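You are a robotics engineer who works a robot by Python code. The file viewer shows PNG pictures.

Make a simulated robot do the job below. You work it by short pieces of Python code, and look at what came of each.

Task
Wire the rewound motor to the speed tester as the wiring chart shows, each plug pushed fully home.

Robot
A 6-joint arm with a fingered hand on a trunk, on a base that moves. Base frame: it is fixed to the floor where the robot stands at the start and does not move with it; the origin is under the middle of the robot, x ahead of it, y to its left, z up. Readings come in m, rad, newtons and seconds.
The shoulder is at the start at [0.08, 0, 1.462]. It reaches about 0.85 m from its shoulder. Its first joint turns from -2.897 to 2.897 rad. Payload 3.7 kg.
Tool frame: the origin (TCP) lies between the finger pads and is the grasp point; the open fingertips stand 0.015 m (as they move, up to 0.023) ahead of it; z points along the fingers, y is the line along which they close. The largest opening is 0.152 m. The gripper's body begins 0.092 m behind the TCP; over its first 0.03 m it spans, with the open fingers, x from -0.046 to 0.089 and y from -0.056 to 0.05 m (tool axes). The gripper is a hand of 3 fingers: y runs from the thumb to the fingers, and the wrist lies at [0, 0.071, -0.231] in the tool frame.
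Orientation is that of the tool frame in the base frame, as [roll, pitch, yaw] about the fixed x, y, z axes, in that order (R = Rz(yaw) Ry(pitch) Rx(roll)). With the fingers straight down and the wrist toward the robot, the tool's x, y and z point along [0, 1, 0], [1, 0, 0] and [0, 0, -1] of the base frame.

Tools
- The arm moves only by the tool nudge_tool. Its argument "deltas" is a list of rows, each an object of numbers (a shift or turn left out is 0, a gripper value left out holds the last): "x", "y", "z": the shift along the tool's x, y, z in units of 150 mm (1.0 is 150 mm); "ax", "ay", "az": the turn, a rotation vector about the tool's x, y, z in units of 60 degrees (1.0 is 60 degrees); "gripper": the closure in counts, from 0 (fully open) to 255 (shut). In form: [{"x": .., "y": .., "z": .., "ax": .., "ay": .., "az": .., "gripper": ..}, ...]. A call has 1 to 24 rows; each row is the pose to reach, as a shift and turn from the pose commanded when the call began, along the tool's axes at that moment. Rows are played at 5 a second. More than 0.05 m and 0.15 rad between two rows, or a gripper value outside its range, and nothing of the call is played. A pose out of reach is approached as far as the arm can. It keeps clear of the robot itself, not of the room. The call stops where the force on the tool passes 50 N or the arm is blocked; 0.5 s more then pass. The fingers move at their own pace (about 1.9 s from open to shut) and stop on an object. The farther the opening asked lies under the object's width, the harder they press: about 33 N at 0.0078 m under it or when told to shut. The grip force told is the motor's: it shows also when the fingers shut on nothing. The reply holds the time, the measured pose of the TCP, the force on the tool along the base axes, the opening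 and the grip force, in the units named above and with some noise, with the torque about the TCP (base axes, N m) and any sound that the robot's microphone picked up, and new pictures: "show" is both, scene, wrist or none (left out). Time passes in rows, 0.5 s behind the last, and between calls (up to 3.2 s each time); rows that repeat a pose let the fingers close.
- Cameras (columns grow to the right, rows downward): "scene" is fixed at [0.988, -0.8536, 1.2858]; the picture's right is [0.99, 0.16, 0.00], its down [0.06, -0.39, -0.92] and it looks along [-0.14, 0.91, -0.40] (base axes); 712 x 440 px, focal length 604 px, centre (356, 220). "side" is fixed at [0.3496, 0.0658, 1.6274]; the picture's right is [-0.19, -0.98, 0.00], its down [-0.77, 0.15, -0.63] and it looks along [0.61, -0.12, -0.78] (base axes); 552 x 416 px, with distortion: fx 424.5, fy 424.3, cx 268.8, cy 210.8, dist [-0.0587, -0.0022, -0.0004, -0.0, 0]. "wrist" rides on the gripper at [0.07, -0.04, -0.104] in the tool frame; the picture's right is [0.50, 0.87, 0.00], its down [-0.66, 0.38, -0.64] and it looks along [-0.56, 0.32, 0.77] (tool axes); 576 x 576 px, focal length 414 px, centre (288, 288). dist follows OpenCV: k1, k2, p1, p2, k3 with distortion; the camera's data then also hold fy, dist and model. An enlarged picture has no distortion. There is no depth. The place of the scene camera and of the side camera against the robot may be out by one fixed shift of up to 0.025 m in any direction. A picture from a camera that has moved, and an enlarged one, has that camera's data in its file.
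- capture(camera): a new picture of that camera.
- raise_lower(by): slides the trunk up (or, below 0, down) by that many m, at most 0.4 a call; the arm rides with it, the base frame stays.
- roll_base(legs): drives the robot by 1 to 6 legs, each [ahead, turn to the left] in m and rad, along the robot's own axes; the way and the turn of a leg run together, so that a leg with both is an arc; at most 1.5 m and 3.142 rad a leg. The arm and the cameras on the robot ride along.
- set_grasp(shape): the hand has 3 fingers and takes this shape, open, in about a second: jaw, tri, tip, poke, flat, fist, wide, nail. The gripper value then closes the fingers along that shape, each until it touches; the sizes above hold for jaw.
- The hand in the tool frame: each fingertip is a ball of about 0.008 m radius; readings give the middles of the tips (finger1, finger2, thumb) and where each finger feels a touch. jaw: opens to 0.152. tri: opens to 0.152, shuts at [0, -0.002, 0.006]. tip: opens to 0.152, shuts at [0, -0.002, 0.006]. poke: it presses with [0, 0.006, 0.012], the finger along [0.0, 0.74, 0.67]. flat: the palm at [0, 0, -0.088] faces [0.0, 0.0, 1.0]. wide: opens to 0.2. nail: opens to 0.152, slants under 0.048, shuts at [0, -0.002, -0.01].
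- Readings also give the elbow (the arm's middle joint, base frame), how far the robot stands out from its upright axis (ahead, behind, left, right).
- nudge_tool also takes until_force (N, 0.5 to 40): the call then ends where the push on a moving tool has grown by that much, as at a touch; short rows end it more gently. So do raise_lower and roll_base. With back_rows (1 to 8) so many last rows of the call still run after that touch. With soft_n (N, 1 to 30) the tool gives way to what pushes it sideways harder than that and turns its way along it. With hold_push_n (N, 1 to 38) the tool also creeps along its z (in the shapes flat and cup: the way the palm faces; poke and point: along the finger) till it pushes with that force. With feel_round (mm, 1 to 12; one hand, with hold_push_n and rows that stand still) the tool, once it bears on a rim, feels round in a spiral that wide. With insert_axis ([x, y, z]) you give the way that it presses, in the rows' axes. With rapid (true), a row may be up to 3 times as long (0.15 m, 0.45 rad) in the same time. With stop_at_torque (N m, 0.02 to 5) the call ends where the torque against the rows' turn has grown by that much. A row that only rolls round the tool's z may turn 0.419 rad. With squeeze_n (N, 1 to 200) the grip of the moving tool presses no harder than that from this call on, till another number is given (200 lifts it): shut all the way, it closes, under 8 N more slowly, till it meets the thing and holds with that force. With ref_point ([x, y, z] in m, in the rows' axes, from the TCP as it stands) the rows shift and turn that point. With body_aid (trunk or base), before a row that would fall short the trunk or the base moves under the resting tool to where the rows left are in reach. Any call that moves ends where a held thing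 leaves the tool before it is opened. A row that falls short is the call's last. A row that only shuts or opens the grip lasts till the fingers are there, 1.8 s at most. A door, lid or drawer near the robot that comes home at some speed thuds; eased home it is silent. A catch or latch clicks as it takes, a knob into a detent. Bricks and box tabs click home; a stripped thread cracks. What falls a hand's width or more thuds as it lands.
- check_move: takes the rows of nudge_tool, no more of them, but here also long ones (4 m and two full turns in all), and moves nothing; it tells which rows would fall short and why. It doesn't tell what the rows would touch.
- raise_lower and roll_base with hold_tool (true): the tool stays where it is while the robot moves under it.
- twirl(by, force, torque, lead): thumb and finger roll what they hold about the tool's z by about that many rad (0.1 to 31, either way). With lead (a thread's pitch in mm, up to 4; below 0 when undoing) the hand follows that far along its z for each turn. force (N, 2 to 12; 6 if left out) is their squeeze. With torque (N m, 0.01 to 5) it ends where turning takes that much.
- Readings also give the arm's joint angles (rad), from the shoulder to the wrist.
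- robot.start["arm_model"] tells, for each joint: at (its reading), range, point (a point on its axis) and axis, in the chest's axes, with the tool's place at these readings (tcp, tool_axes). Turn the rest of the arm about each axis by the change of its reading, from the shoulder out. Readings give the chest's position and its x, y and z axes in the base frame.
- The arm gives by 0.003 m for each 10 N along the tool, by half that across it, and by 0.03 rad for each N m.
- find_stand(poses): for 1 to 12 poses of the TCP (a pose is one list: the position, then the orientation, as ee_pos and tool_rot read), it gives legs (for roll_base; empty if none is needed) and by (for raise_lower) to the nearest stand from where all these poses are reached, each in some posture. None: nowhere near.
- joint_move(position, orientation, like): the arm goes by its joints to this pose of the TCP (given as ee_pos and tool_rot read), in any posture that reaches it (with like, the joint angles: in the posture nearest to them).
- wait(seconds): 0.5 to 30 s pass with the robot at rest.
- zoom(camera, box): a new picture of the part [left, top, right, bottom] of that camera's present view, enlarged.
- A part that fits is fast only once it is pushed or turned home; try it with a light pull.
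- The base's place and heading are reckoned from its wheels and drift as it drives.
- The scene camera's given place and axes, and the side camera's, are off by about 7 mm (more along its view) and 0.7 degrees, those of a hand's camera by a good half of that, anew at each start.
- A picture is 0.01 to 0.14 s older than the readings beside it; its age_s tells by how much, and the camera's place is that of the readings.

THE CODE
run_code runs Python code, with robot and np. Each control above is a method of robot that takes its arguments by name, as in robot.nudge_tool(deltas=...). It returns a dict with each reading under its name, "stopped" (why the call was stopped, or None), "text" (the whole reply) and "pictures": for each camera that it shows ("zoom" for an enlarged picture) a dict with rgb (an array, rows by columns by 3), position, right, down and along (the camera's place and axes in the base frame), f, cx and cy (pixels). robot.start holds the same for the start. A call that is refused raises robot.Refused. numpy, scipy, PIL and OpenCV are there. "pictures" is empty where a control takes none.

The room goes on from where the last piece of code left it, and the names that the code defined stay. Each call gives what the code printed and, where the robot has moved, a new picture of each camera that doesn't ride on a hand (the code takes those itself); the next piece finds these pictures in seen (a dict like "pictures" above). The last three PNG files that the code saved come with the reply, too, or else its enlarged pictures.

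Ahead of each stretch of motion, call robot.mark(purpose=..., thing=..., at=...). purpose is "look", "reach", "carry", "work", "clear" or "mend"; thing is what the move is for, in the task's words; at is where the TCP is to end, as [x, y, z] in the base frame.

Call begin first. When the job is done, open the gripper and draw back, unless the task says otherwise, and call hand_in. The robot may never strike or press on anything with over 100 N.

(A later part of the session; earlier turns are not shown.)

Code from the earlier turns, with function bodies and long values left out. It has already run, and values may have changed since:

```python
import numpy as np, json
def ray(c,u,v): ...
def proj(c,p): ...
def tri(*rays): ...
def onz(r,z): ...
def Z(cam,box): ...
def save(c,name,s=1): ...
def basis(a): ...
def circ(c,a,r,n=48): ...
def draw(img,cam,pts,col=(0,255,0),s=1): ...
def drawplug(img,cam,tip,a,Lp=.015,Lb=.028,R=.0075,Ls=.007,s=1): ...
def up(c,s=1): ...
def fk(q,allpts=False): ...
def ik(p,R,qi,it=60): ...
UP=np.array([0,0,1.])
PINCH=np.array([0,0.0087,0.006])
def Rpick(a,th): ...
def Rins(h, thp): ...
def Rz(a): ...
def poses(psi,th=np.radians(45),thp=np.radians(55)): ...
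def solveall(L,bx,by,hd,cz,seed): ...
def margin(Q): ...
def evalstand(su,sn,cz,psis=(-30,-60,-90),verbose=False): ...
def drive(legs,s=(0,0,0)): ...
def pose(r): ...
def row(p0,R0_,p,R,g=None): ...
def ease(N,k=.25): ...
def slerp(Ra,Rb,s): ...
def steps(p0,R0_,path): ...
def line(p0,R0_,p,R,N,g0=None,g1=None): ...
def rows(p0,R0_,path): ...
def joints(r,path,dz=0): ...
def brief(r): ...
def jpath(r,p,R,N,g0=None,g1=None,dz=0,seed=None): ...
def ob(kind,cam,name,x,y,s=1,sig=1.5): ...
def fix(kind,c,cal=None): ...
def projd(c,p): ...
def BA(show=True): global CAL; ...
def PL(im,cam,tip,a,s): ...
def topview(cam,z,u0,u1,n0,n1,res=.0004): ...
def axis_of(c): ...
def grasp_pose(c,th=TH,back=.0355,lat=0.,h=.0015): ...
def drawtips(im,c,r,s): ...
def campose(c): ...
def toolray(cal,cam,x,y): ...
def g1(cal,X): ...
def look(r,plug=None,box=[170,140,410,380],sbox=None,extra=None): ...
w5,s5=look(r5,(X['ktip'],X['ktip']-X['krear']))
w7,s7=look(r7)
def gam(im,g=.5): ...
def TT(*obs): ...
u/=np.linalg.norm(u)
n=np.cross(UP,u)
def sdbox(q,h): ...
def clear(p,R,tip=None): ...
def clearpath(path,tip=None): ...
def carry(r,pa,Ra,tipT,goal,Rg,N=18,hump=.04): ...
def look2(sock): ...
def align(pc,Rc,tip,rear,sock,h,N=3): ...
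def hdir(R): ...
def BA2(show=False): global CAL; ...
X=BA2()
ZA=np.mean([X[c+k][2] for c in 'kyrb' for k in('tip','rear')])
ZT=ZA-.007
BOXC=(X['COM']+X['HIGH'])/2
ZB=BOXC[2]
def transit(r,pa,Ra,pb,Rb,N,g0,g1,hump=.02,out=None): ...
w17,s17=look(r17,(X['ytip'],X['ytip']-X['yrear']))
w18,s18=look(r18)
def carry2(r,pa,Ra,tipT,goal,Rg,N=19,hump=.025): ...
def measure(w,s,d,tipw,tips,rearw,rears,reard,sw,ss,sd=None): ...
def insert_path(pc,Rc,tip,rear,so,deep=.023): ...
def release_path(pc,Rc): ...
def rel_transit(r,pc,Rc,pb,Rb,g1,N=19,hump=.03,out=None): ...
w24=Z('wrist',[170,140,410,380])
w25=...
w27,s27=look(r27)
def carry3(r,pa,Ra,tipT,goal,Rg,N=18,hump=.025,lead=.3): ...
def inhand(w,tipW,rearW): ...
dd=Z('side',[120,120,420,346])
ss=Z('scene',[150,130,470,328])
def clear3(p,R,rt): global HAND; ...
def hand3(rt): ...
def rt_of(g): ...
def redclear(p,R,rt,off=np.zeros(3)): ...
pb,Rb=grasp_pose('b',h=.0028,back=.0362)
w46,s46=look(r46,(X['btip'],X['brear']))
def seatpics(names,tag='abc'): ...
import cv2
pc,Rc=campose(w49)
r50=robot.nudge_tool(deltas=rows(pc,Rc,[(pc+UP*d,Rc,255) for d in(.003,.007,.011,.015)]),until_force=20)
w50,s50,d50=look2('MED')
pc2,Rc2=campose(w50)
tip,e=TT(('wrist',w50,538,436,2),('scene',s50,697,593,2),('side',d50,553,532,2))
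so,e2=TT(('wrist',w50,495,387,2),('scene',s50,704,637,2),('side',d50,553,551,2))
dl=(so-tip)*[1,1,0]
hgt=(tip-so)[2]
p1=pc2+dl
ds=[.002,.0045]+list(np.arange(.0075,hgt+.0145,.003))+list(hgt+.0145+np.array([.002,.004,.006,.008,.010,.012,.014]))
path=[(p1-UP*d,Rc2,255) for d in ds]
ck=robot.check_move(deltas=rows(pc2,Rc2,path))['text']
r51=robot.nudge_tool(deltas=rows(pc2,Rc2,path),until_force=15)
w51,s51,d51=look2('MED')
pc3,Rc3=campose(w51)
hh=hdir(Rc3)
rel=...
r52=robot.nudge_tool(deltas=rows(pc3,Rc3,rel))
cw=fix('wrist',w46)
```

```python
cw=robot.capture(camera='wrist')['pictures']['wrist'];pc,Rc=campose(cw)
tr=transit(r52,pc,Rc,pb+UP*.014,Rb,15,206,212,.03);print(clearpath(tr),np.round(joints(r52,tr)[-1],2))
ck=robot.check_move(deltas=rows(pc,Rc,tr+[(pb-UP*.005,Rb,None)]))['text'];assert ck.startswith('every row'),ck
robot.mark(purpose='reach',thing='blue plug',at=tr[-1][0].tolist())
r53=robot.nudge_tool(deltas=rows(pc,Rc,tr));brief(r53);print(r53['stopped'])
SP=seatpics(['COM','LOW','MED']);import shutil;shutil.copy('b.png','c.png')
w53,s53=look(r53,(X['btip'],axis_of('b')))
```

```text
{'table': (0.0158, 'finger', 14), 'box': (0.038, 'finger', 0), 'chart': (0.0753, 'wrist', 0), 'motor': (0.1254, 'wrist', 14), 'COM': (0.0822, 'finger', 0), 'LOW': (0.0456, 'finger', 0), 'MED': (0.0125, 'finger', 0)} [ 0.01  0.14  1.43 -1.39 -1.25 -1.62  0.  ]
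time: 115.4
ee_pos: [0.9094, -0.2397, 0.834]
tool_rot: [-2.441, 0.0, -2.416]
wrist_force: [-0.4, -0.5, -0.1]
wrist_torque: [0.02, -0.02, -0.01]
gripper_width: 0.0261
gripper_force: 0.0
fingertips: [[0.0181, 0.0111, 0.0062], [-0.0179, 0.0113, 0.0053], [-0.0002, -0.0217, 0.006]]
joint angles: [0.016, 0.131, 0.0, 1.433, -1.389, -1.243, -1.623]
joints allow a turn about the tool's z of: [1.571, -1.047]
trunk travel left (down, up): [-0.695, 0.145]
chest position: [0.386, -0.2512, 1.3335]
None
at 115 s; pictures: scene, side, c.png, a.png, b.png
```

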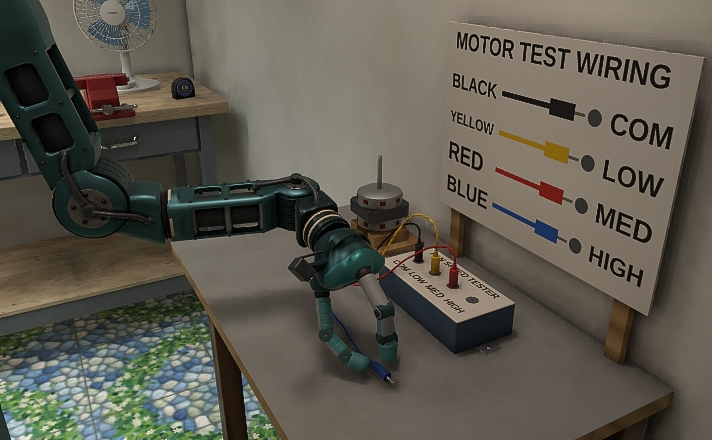

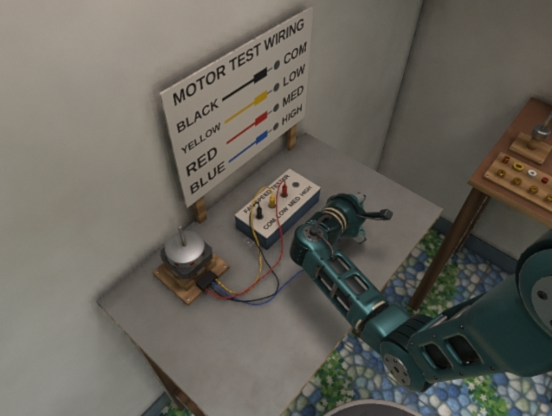

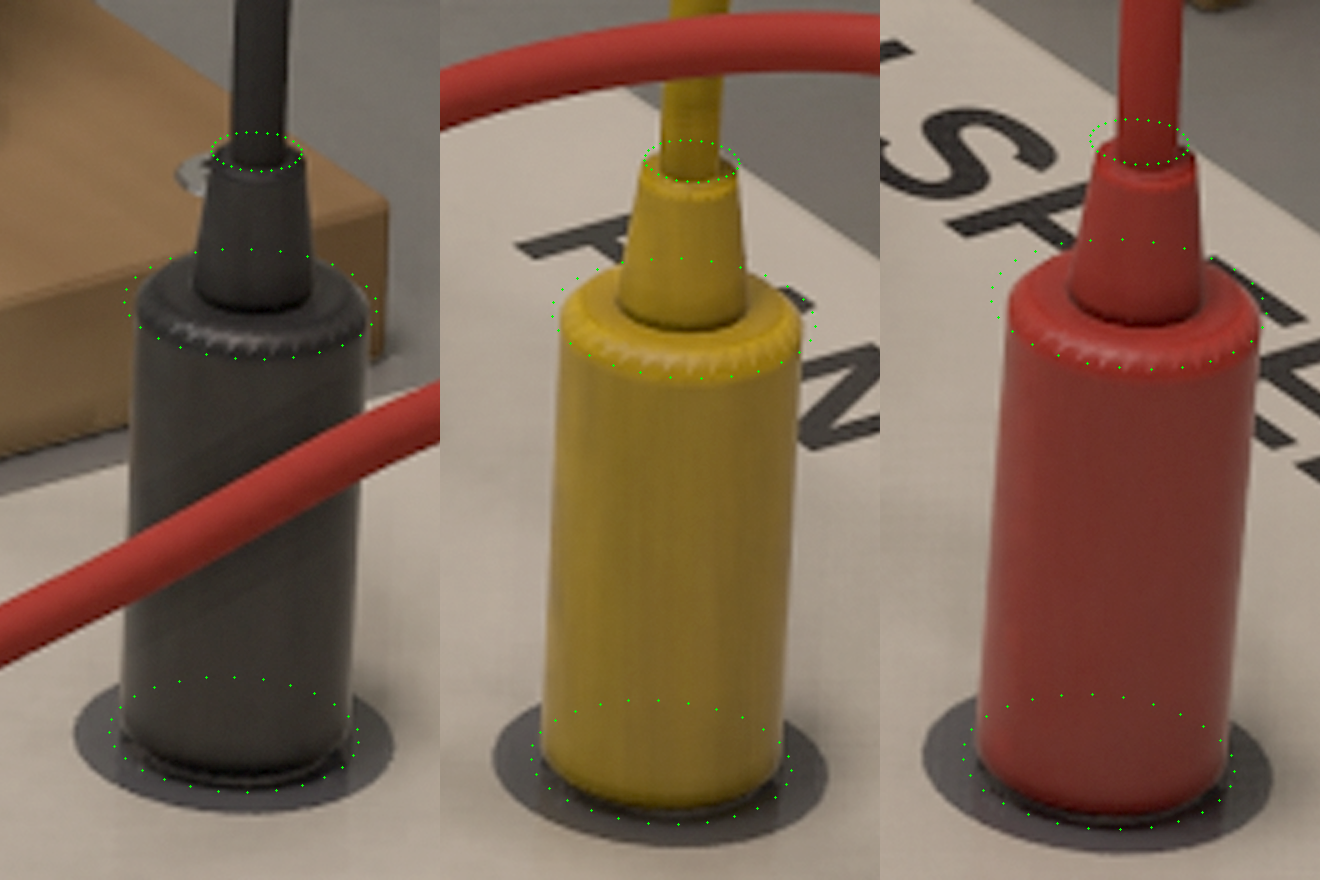

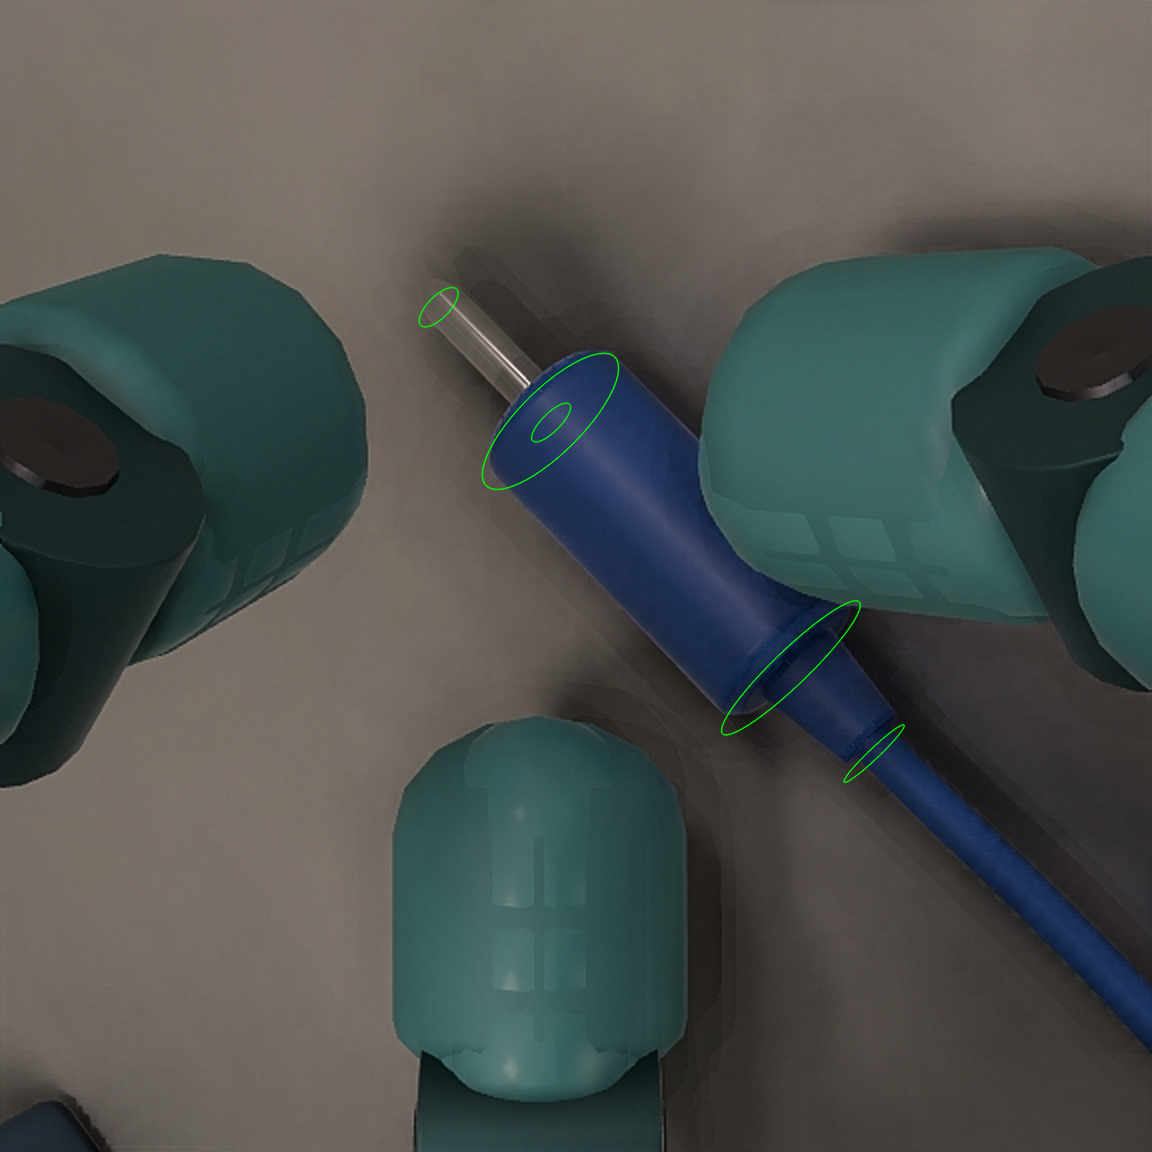

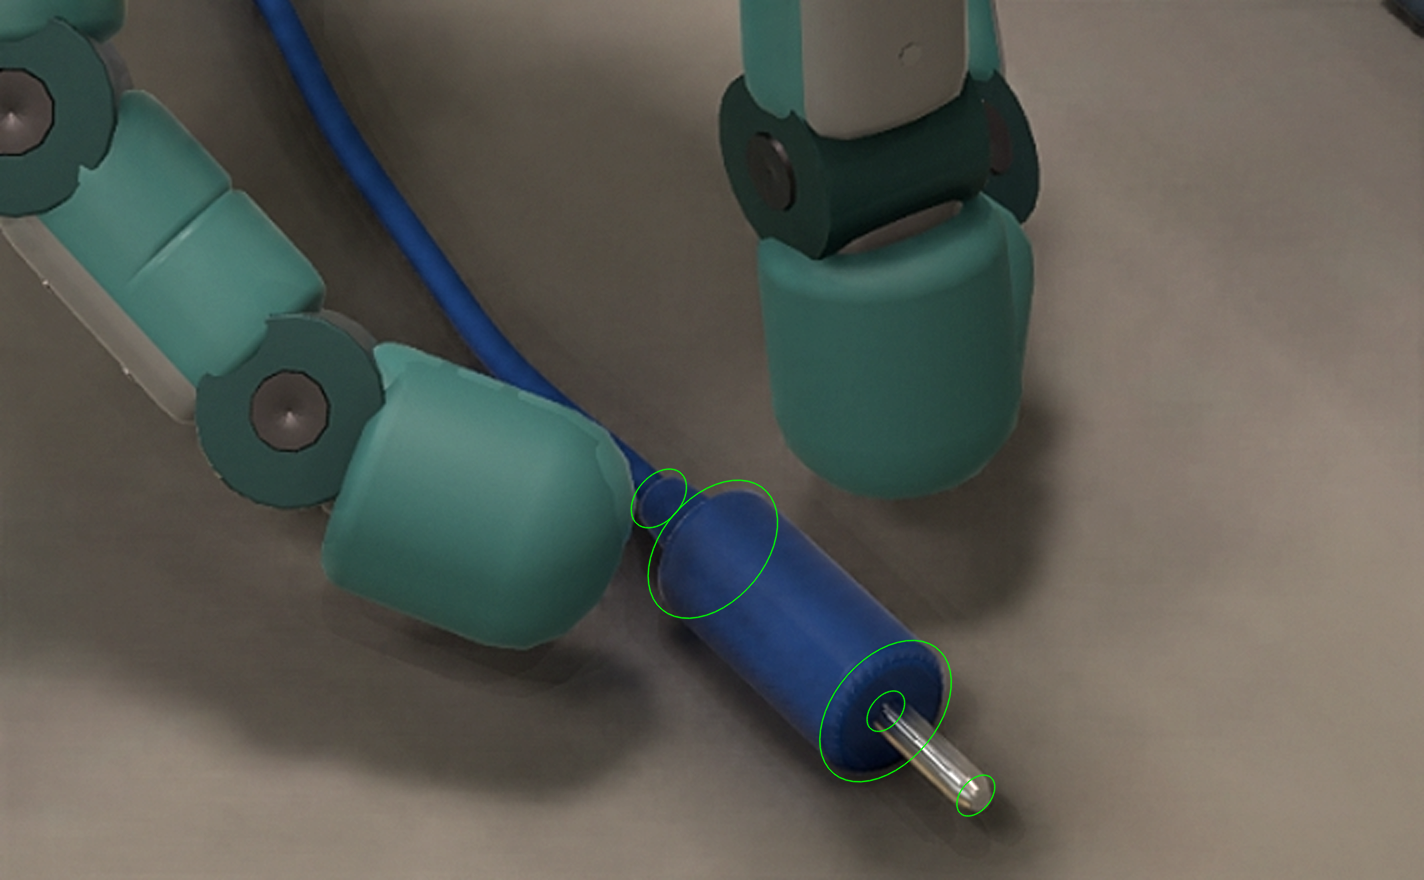

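```python
pc,Rc=campose(w53);cw=fix('wrist',w53)
bt=onz(ray(cw,436/2,298/2),ZA);br=onz(ray(cw,868/2,742/2),ZA);print(bt-X['btip'],br-X['brear'],pc-pb)
off=((bt-X['btip'])+(br-X['brear']))*.5*[1,1,0]*.7
p1=np.r_[(pb+off)[:2],pc[2]]
path=[(pc+(p1-pc)*min(1,d/.008)-UP*d,Rb,212) for d in(.004,.008,.011,.013,.0145,.016,.0175,.019)]
robot.mark(purpose='reach',thing='blue plug',at=(pb+off).tolist())
r54=robot.nudge_tool(deltas=rows(pc,Rc,path),until_force=3);brief(r54)
w54,s54=look(r54,(X['btip'],axis_of('b')));pc,Rc=campose(w54);print((pc+Rc@PINCH)[2]-ZT,(pose(r54)[0]+pose(r54)[1]@PINCH)[2]-ZT)
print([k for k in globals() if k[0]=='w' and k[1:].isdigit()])
```

```text
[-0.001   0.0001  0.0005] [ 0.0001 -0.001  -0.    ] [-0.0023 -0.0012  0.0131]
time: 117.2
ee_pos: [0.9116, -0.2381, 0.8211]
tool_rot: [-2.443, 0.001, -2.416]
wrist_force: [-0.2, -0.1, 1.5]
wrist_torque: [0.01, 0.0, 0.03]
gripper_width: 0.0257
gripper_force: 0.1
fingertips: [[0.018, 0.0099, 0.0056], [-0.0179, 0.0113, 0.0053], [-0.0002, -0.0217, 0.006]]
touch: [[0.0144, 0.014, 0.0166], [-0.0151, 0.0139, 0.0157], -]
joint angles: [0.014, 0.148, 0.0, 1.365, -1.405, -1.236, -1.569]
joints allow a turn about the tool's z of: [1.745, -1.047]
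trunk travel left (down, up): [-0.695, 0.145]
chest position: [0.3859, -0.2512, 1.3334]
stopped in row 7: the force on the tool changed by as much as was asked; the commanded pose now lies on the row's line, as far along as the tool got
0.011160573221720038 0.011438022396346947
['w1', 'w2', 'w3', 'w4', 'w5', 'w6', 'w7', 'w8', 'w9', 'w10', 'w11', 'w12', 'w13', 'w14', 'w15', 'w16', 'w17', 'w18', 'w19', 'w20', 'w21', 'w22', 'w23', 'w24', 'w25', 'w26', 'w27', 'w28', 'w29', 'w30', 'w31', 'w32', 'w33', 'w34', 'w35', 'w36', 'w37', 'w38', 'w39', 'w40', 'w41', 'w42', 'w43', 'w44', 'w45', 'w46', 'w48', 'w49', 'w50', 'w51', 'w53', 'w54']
at 117 s; pictures: scene, side, a.png, b.png
```

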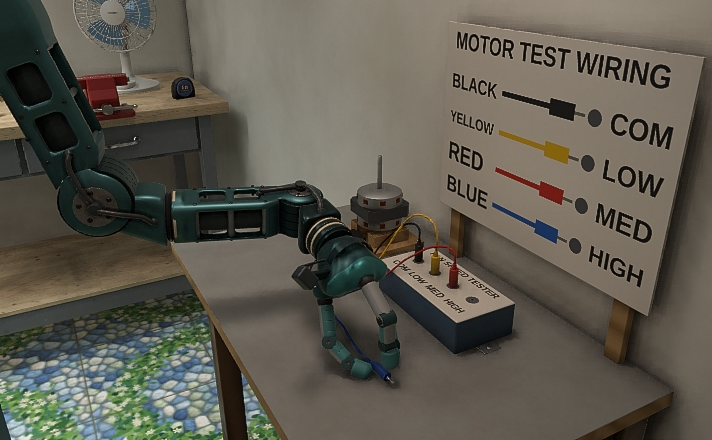

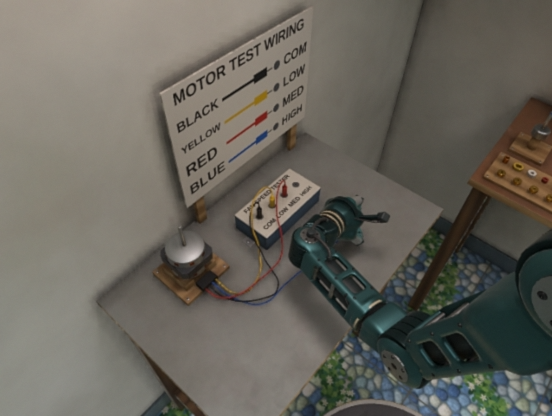

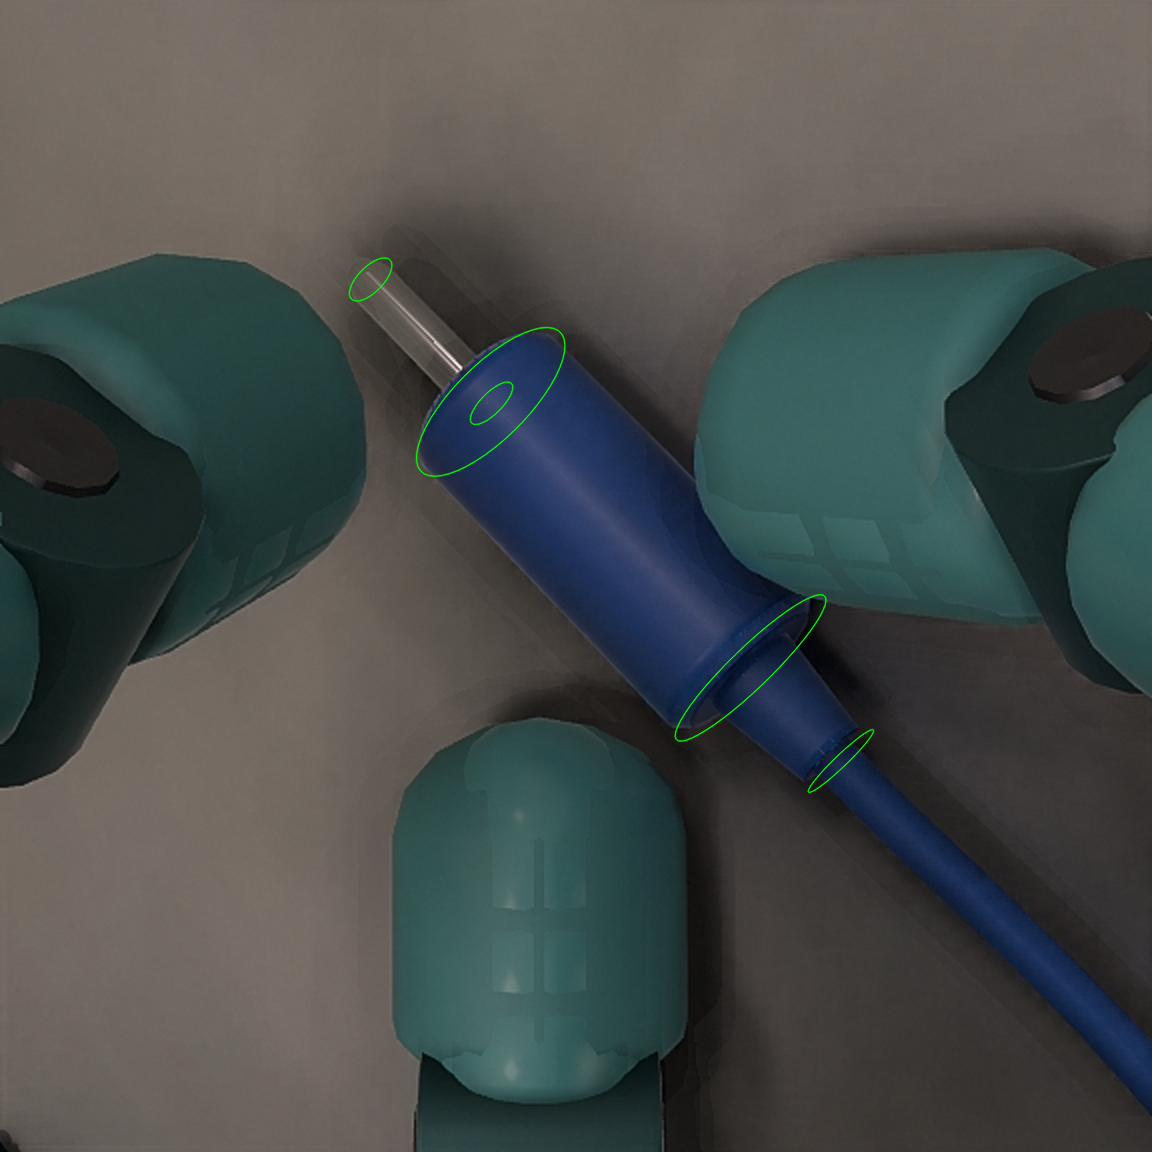

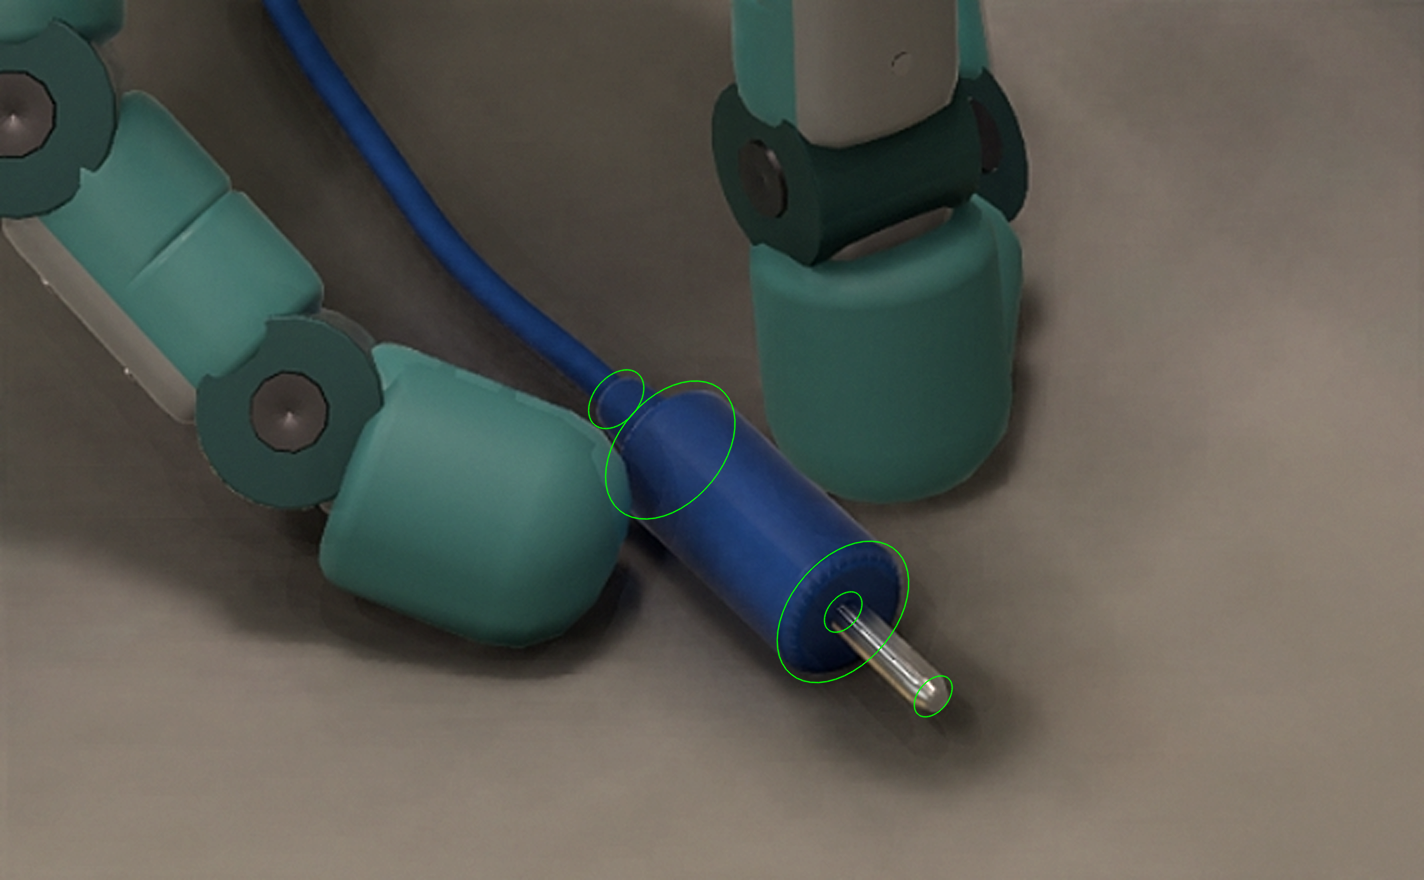

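```python
def crop(w):
    im=gam(up(w,1),.7);return im[100:440,130:470]
top=np.hstack([crop(x) for x in(w5,w17,w24,w54)]);bot=np.hstack([crop(x) for x in(w7,w18,w25,w27)])
im=np.vstack([top,bot]).copy()
for j in range(4):
    for i in range(2):
        cv2.line(im,(j*340+54,i*340+38),(j*340+54+230,i*340+38+238),(0,255,0),1);cv2.circle(im,(j*340+54,i*340+38),3,(0,255,0),1)
save(im,'a.png')
print([x['f'] for x in(w5,w17,w24,w54,w7,w18,w25,w27)])
```

```text
[994.8, 994.8, 994.8, 994.8, 994.8, 994.8, 994.8, 994.8]
at 117 s; pictures: a.png
```

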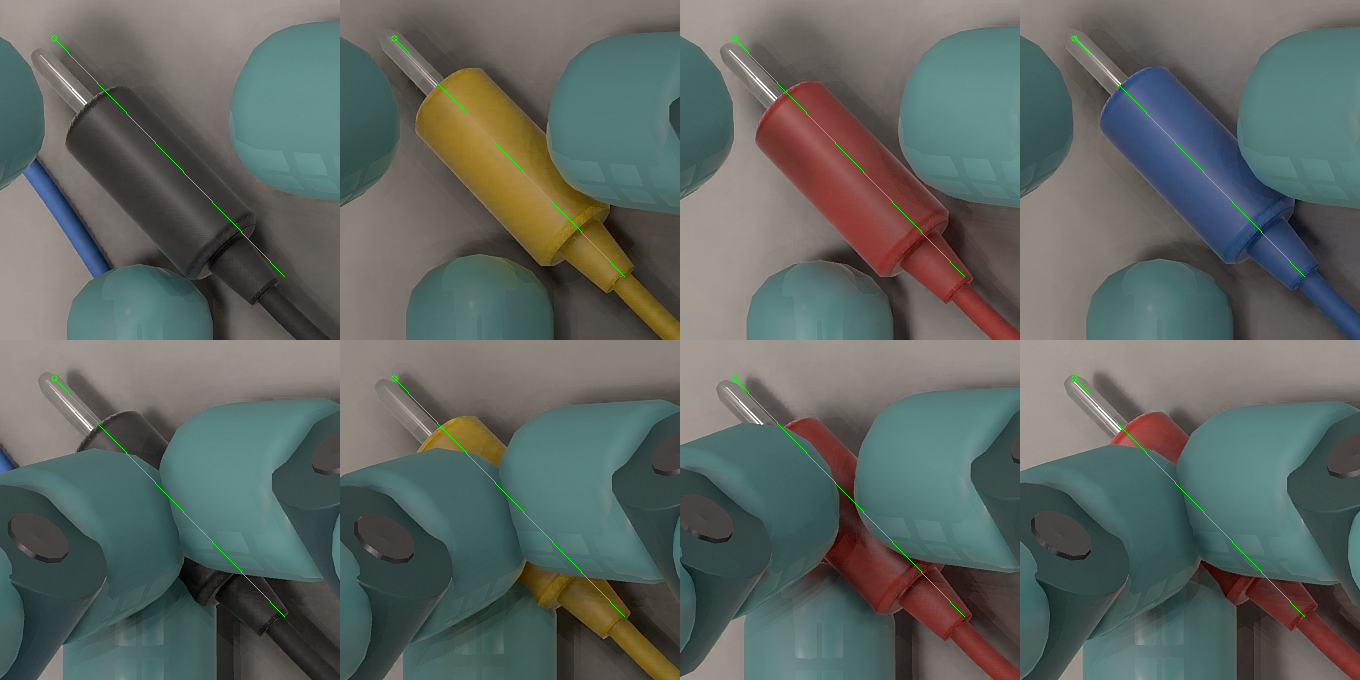

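```python
p1=pc-UP*.0006+Rc[:,0]*.0007
robot.mark(purpose='reach',thing='blue plug',at=p1.tolist())
r55=robot.nudge_tool(deltas=rows(pc,Rc,[(p1,Rc,255)]*5),squeeze_n=15);brief(r55);print(r55['stopped'])
w55,s55=look(r55,(X['btip'],axis_of('b')));pc,Rc=campose(w55)
```

```text
time: 119.4
ee_pos: [0.912, -0.2398, 0.8212]
tool_rot: [-2.443, 0.001, -2.416]
wrist_force: [0.9, 0.2, 2.5]
mean force: [-0.15, -0.27, 2.69]
wrist_torque: [-0.01, 0.02, -0.03]
gripper_width: 0.0055
gripper_force: 14.9
fingertips: [[0.0102, 0.006, 0.0056], [-0.0101, 0.0056, 0.0056], [-0.0002, -0.0013, 0.0028]]
touch: [[0.006, 0.0068, 0.009], [-0.0049, 0.0066, 0.0075], -]
joint angles: [0.016, 0.147, 0.0, 1.365, -1.407, -1.234, -1.567]
joints allow a turn about the tool's z of: [1.745, -1.047]
trunk travel left (down, up): [-0.695, 0.145]
chest position: [0.3856, -0.2514, 1.3335]
None
at 119 s; pictures: scene, side, a.png, b.png
```

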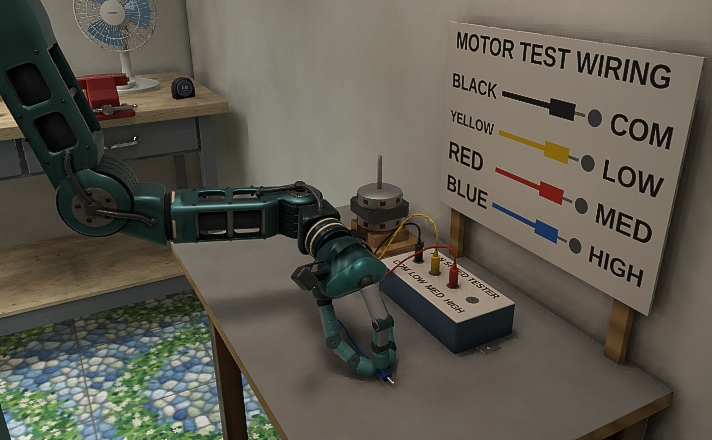

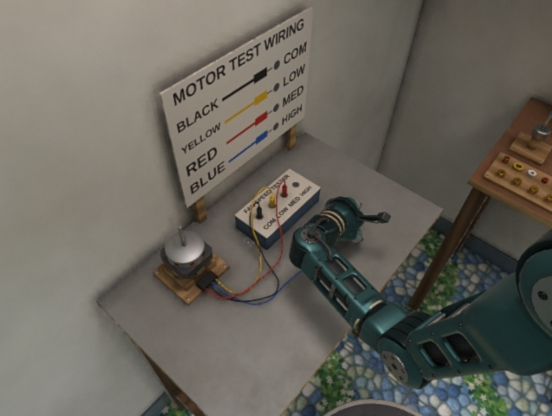

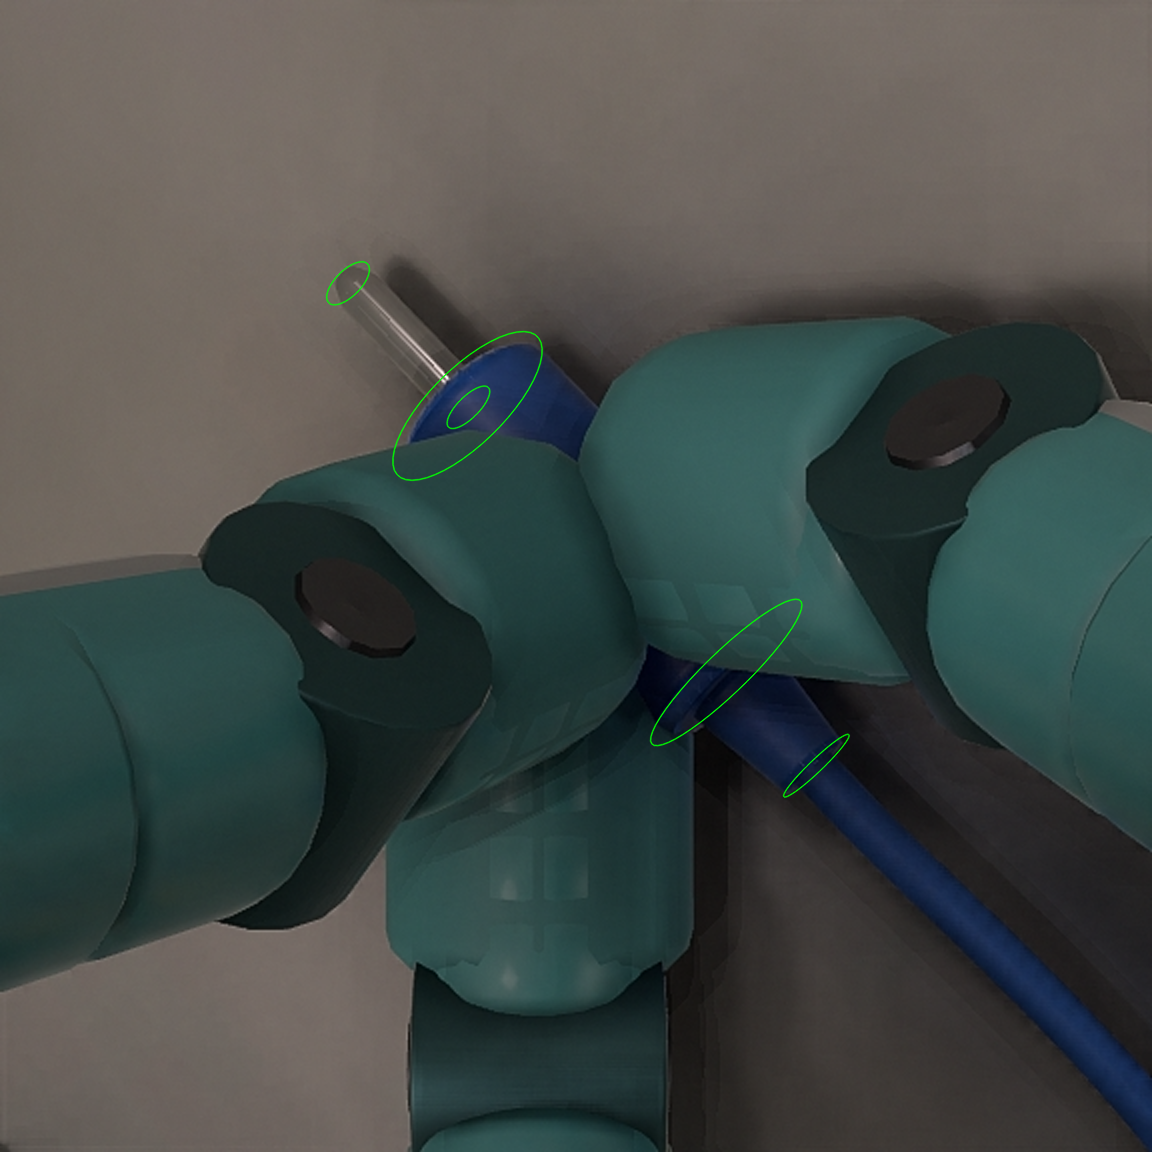

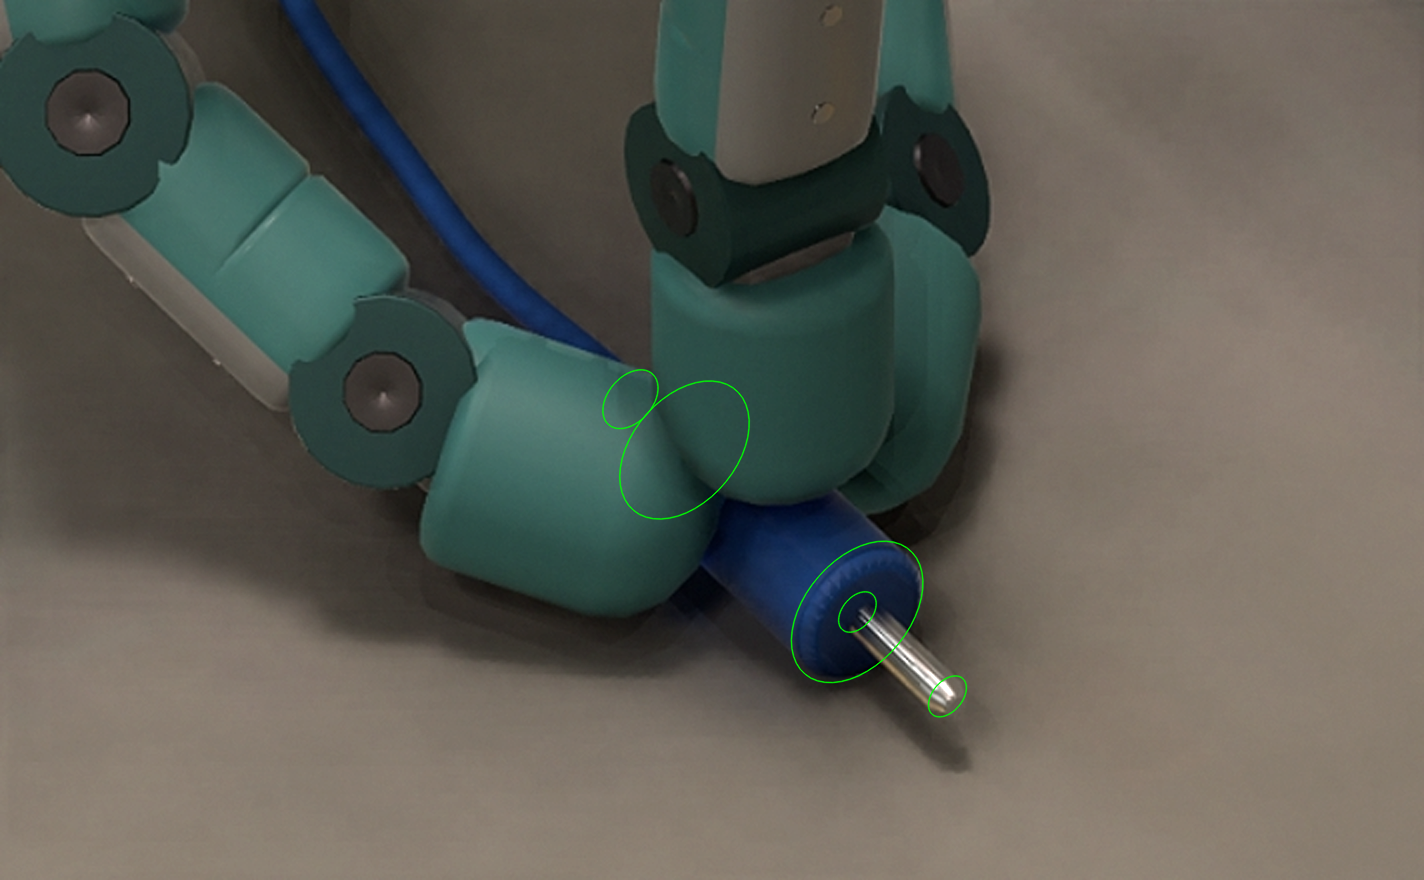

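```python
tipT=np.array([0,-.0172,.0326]);Rg=Rins(Rz(np.radians(-65))@u,np.radians(39));goal=X['HIGH']+UP*.009
print('tip in tool now',Rc.T@(X['btip']-pc))
STAND=['COM','LOW','MED']
path=carry2(r55,pc,Rc,tipT,goal,Rg,N=19,hump=.02)
print(len(path),steps(pc,Rc,path),clearpath(path,tipT))
J=joints(r55,path+[(path[-1][0]-UP*.035,Rg,None)]);print(np.round(J[::3],2),np.round(J[-1],2))
for x in path[2::2]:
    t=x[0]+x[1]@tipT;q=t-BOXC;print(np.round([q@u,q@n,t[2]-ZB],3),clear(x[0],x[1],tipT)['box'])
print(clear(path[-1][0]-UP*.0235,Rg))
print(robot.check_move(deltas=rows(pc,Rc,path+[(path[-1][0]-UP*.035,Rg,None)]))['text'][:200])
```

```text
tip in tool now [ 0.0008 -0.0176  0.0326]
22 (np.float64(0.01258251845011166), 0.13076608070643544) {'table': (0.0051, 'finger', 0), 'box': (0.007, 'pin', 21), 'chart': (0.1005, 'finger', 21), 'motor': (0.1222, 'wrist', 0), 'COM': (0.0985, 'finger', 20), 'LOW': (0.0576, 'finger', 21), 'MED': (0.0203, 'finger', 21)}
[[ 0.01  0.15  1.38 -1.4  -1.24 -1.58  0.  ]
 [ 0.02  0.14  1.46 -1.35 -1.26 -1.65  0.  ]
 [ 0.08  0.22  1.59 -1.12 -1.41 -1.75  0.  ]
 [ 0.18  0.37  1.61 -0.85 -1.63 -1.72  0.  ]
 [ 0.28  0.5   1.52 -0.57 -1.79 -1.56  0.  ]
 [ 0.37  0.59  1.36 -0.27 -1.82 -1.35  0.  ]
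 [ 0.45  0.64  1.19  0.04 -1.74 -1.19  0.  ]
 [ 0.5   0.66  1.09  0.18 -1.67 -1.15  0.  ]] [ 0.5   0.66  0.95  0.18 -1.53 -1.18  0.  ]
[ 0.115 -0.155 -0.031] (0.056, 'finger')
[ 0.115 -0.154 -0.023] (0.0542, 'finger')
[ 0.113 -0.148 -0.009] (0.0575, 'finger')
[ 0.108 -0.132  0.004] (0.0558, 'finger')
[ 0.101 -0.111  0.013] (0.052, 'finger')
[ 0.093 -0.085  0.017] (0.0379, 'pin')
[ 0.085 -0.059  0.017] (0.0178, 'pin')
[ 0.076 -0.033  0.015] (0.0135, 'pin')
[ 0.07  -0.012  0.012] (0.0101, 'pin')
[ 0.067 -0.002  0.01 ] (0.0076, 'pin')
{'table': (0.0503, 'thumb'), 'box': (0.0019, 'thumb'), 'chart': (0.1005, 'finger'), 'motor': (0.2197, 'finger'), 'COM': (0.096, 'finger'), 'LOW': (0.0536, 'finger'), 'MED': (0.0154, 'finger')}
every row is in reach
fingertips at the last pose, as now bent (base frame): [[1.015, -0.134, 0.862], [1.033, -0.143, 0.862], [1.021, -0.144, 0.858]]
at 119 s; pictures: scene, side
```

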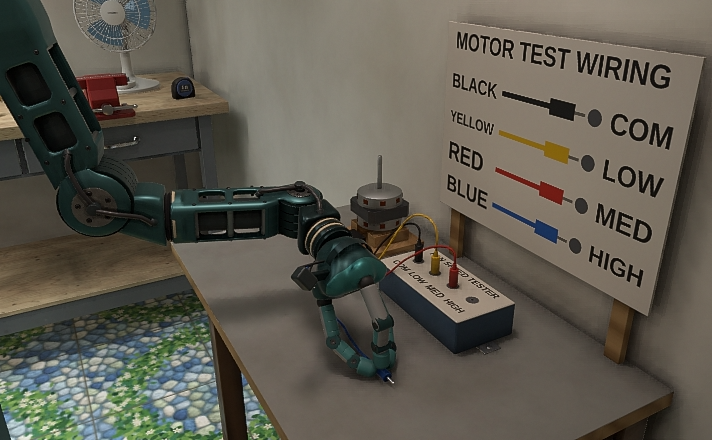

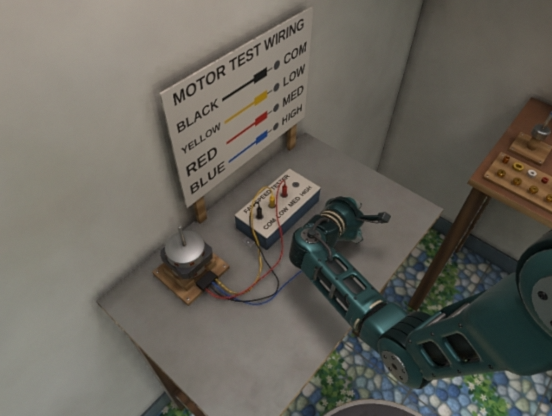

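```python
BLK,e=TT(('side',dd,342,597,2),('scene',ss,888,488,2));print(BLK,e)
rearT=Rc.T@(X['brear']-pc)+tipT-Rc.T@(X['btip']-pc)
dist=[np.linalg.norm(x[0]+x[1]@rearT-BLK) for x in path];print(np.round(dist,3))
assert max(dist)<.36
robot.mark(purpose='carry',thing='blue plug',at=path[-1][0].tolist())
r56=robot.nudge_tool(deltas=rows(pc,Rc,path));brief(r56);print(r56['stopped'])
w56,s56,d56=look2('HIGH');pc,Rc=campose(w56);print(pc-path[-1][0])
```

```text
[0.8155 0.1014 0.8187] [np.float64(0.0003564798516533281), np.float64(0.0003564798516532269)]
[0.338 0.338 0.338 0.337 0.337 0.335 0.334 0.331 0.329 0.327 0.325 0.324
 0.323 0.322 0.322 0.323 0.323 0.324 0.325 0.326 0.327 0.327]
time: 123.0
ee_pos: [0.9791, -0.182, 0.9033]
tool_rot: [2.82, 0.248, 3.014]
wrist_force: [0.0, -0.3, -0.7]
wrist_torque: [0.02, -0.02, 0.04]
gripper_width: 0.0053
gripper_force: 15.0
fingertips: [[0.0102, 0.006, 0.0056], [-0.0085, 0.0049, 0.0053], [-0.0002, -0.0013, 0.0028]]
touch: [[0.0055, 0.0062, 0.0098], -, -]
joint angles: [0.326, 0.553, 0.0, 1.442, -0.431, -1.81, -1.456]
joints allow a turn about the tool's z of: [0.349, -1.571]
trunk travel left (down, up): [-0.695, 0.145]
chest position: [0.3849, -0.2492, 1.3346]
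stopped in row 16: the held thing left the tool; the commanded pose is now the measured one
stopped in row 16: the held thing left the tool; the commanded pose is now the measured one
[-0.0395 -0.039   0.0082]
at 123 s; pictures: scene, side, a.png, b.png, c.png
```

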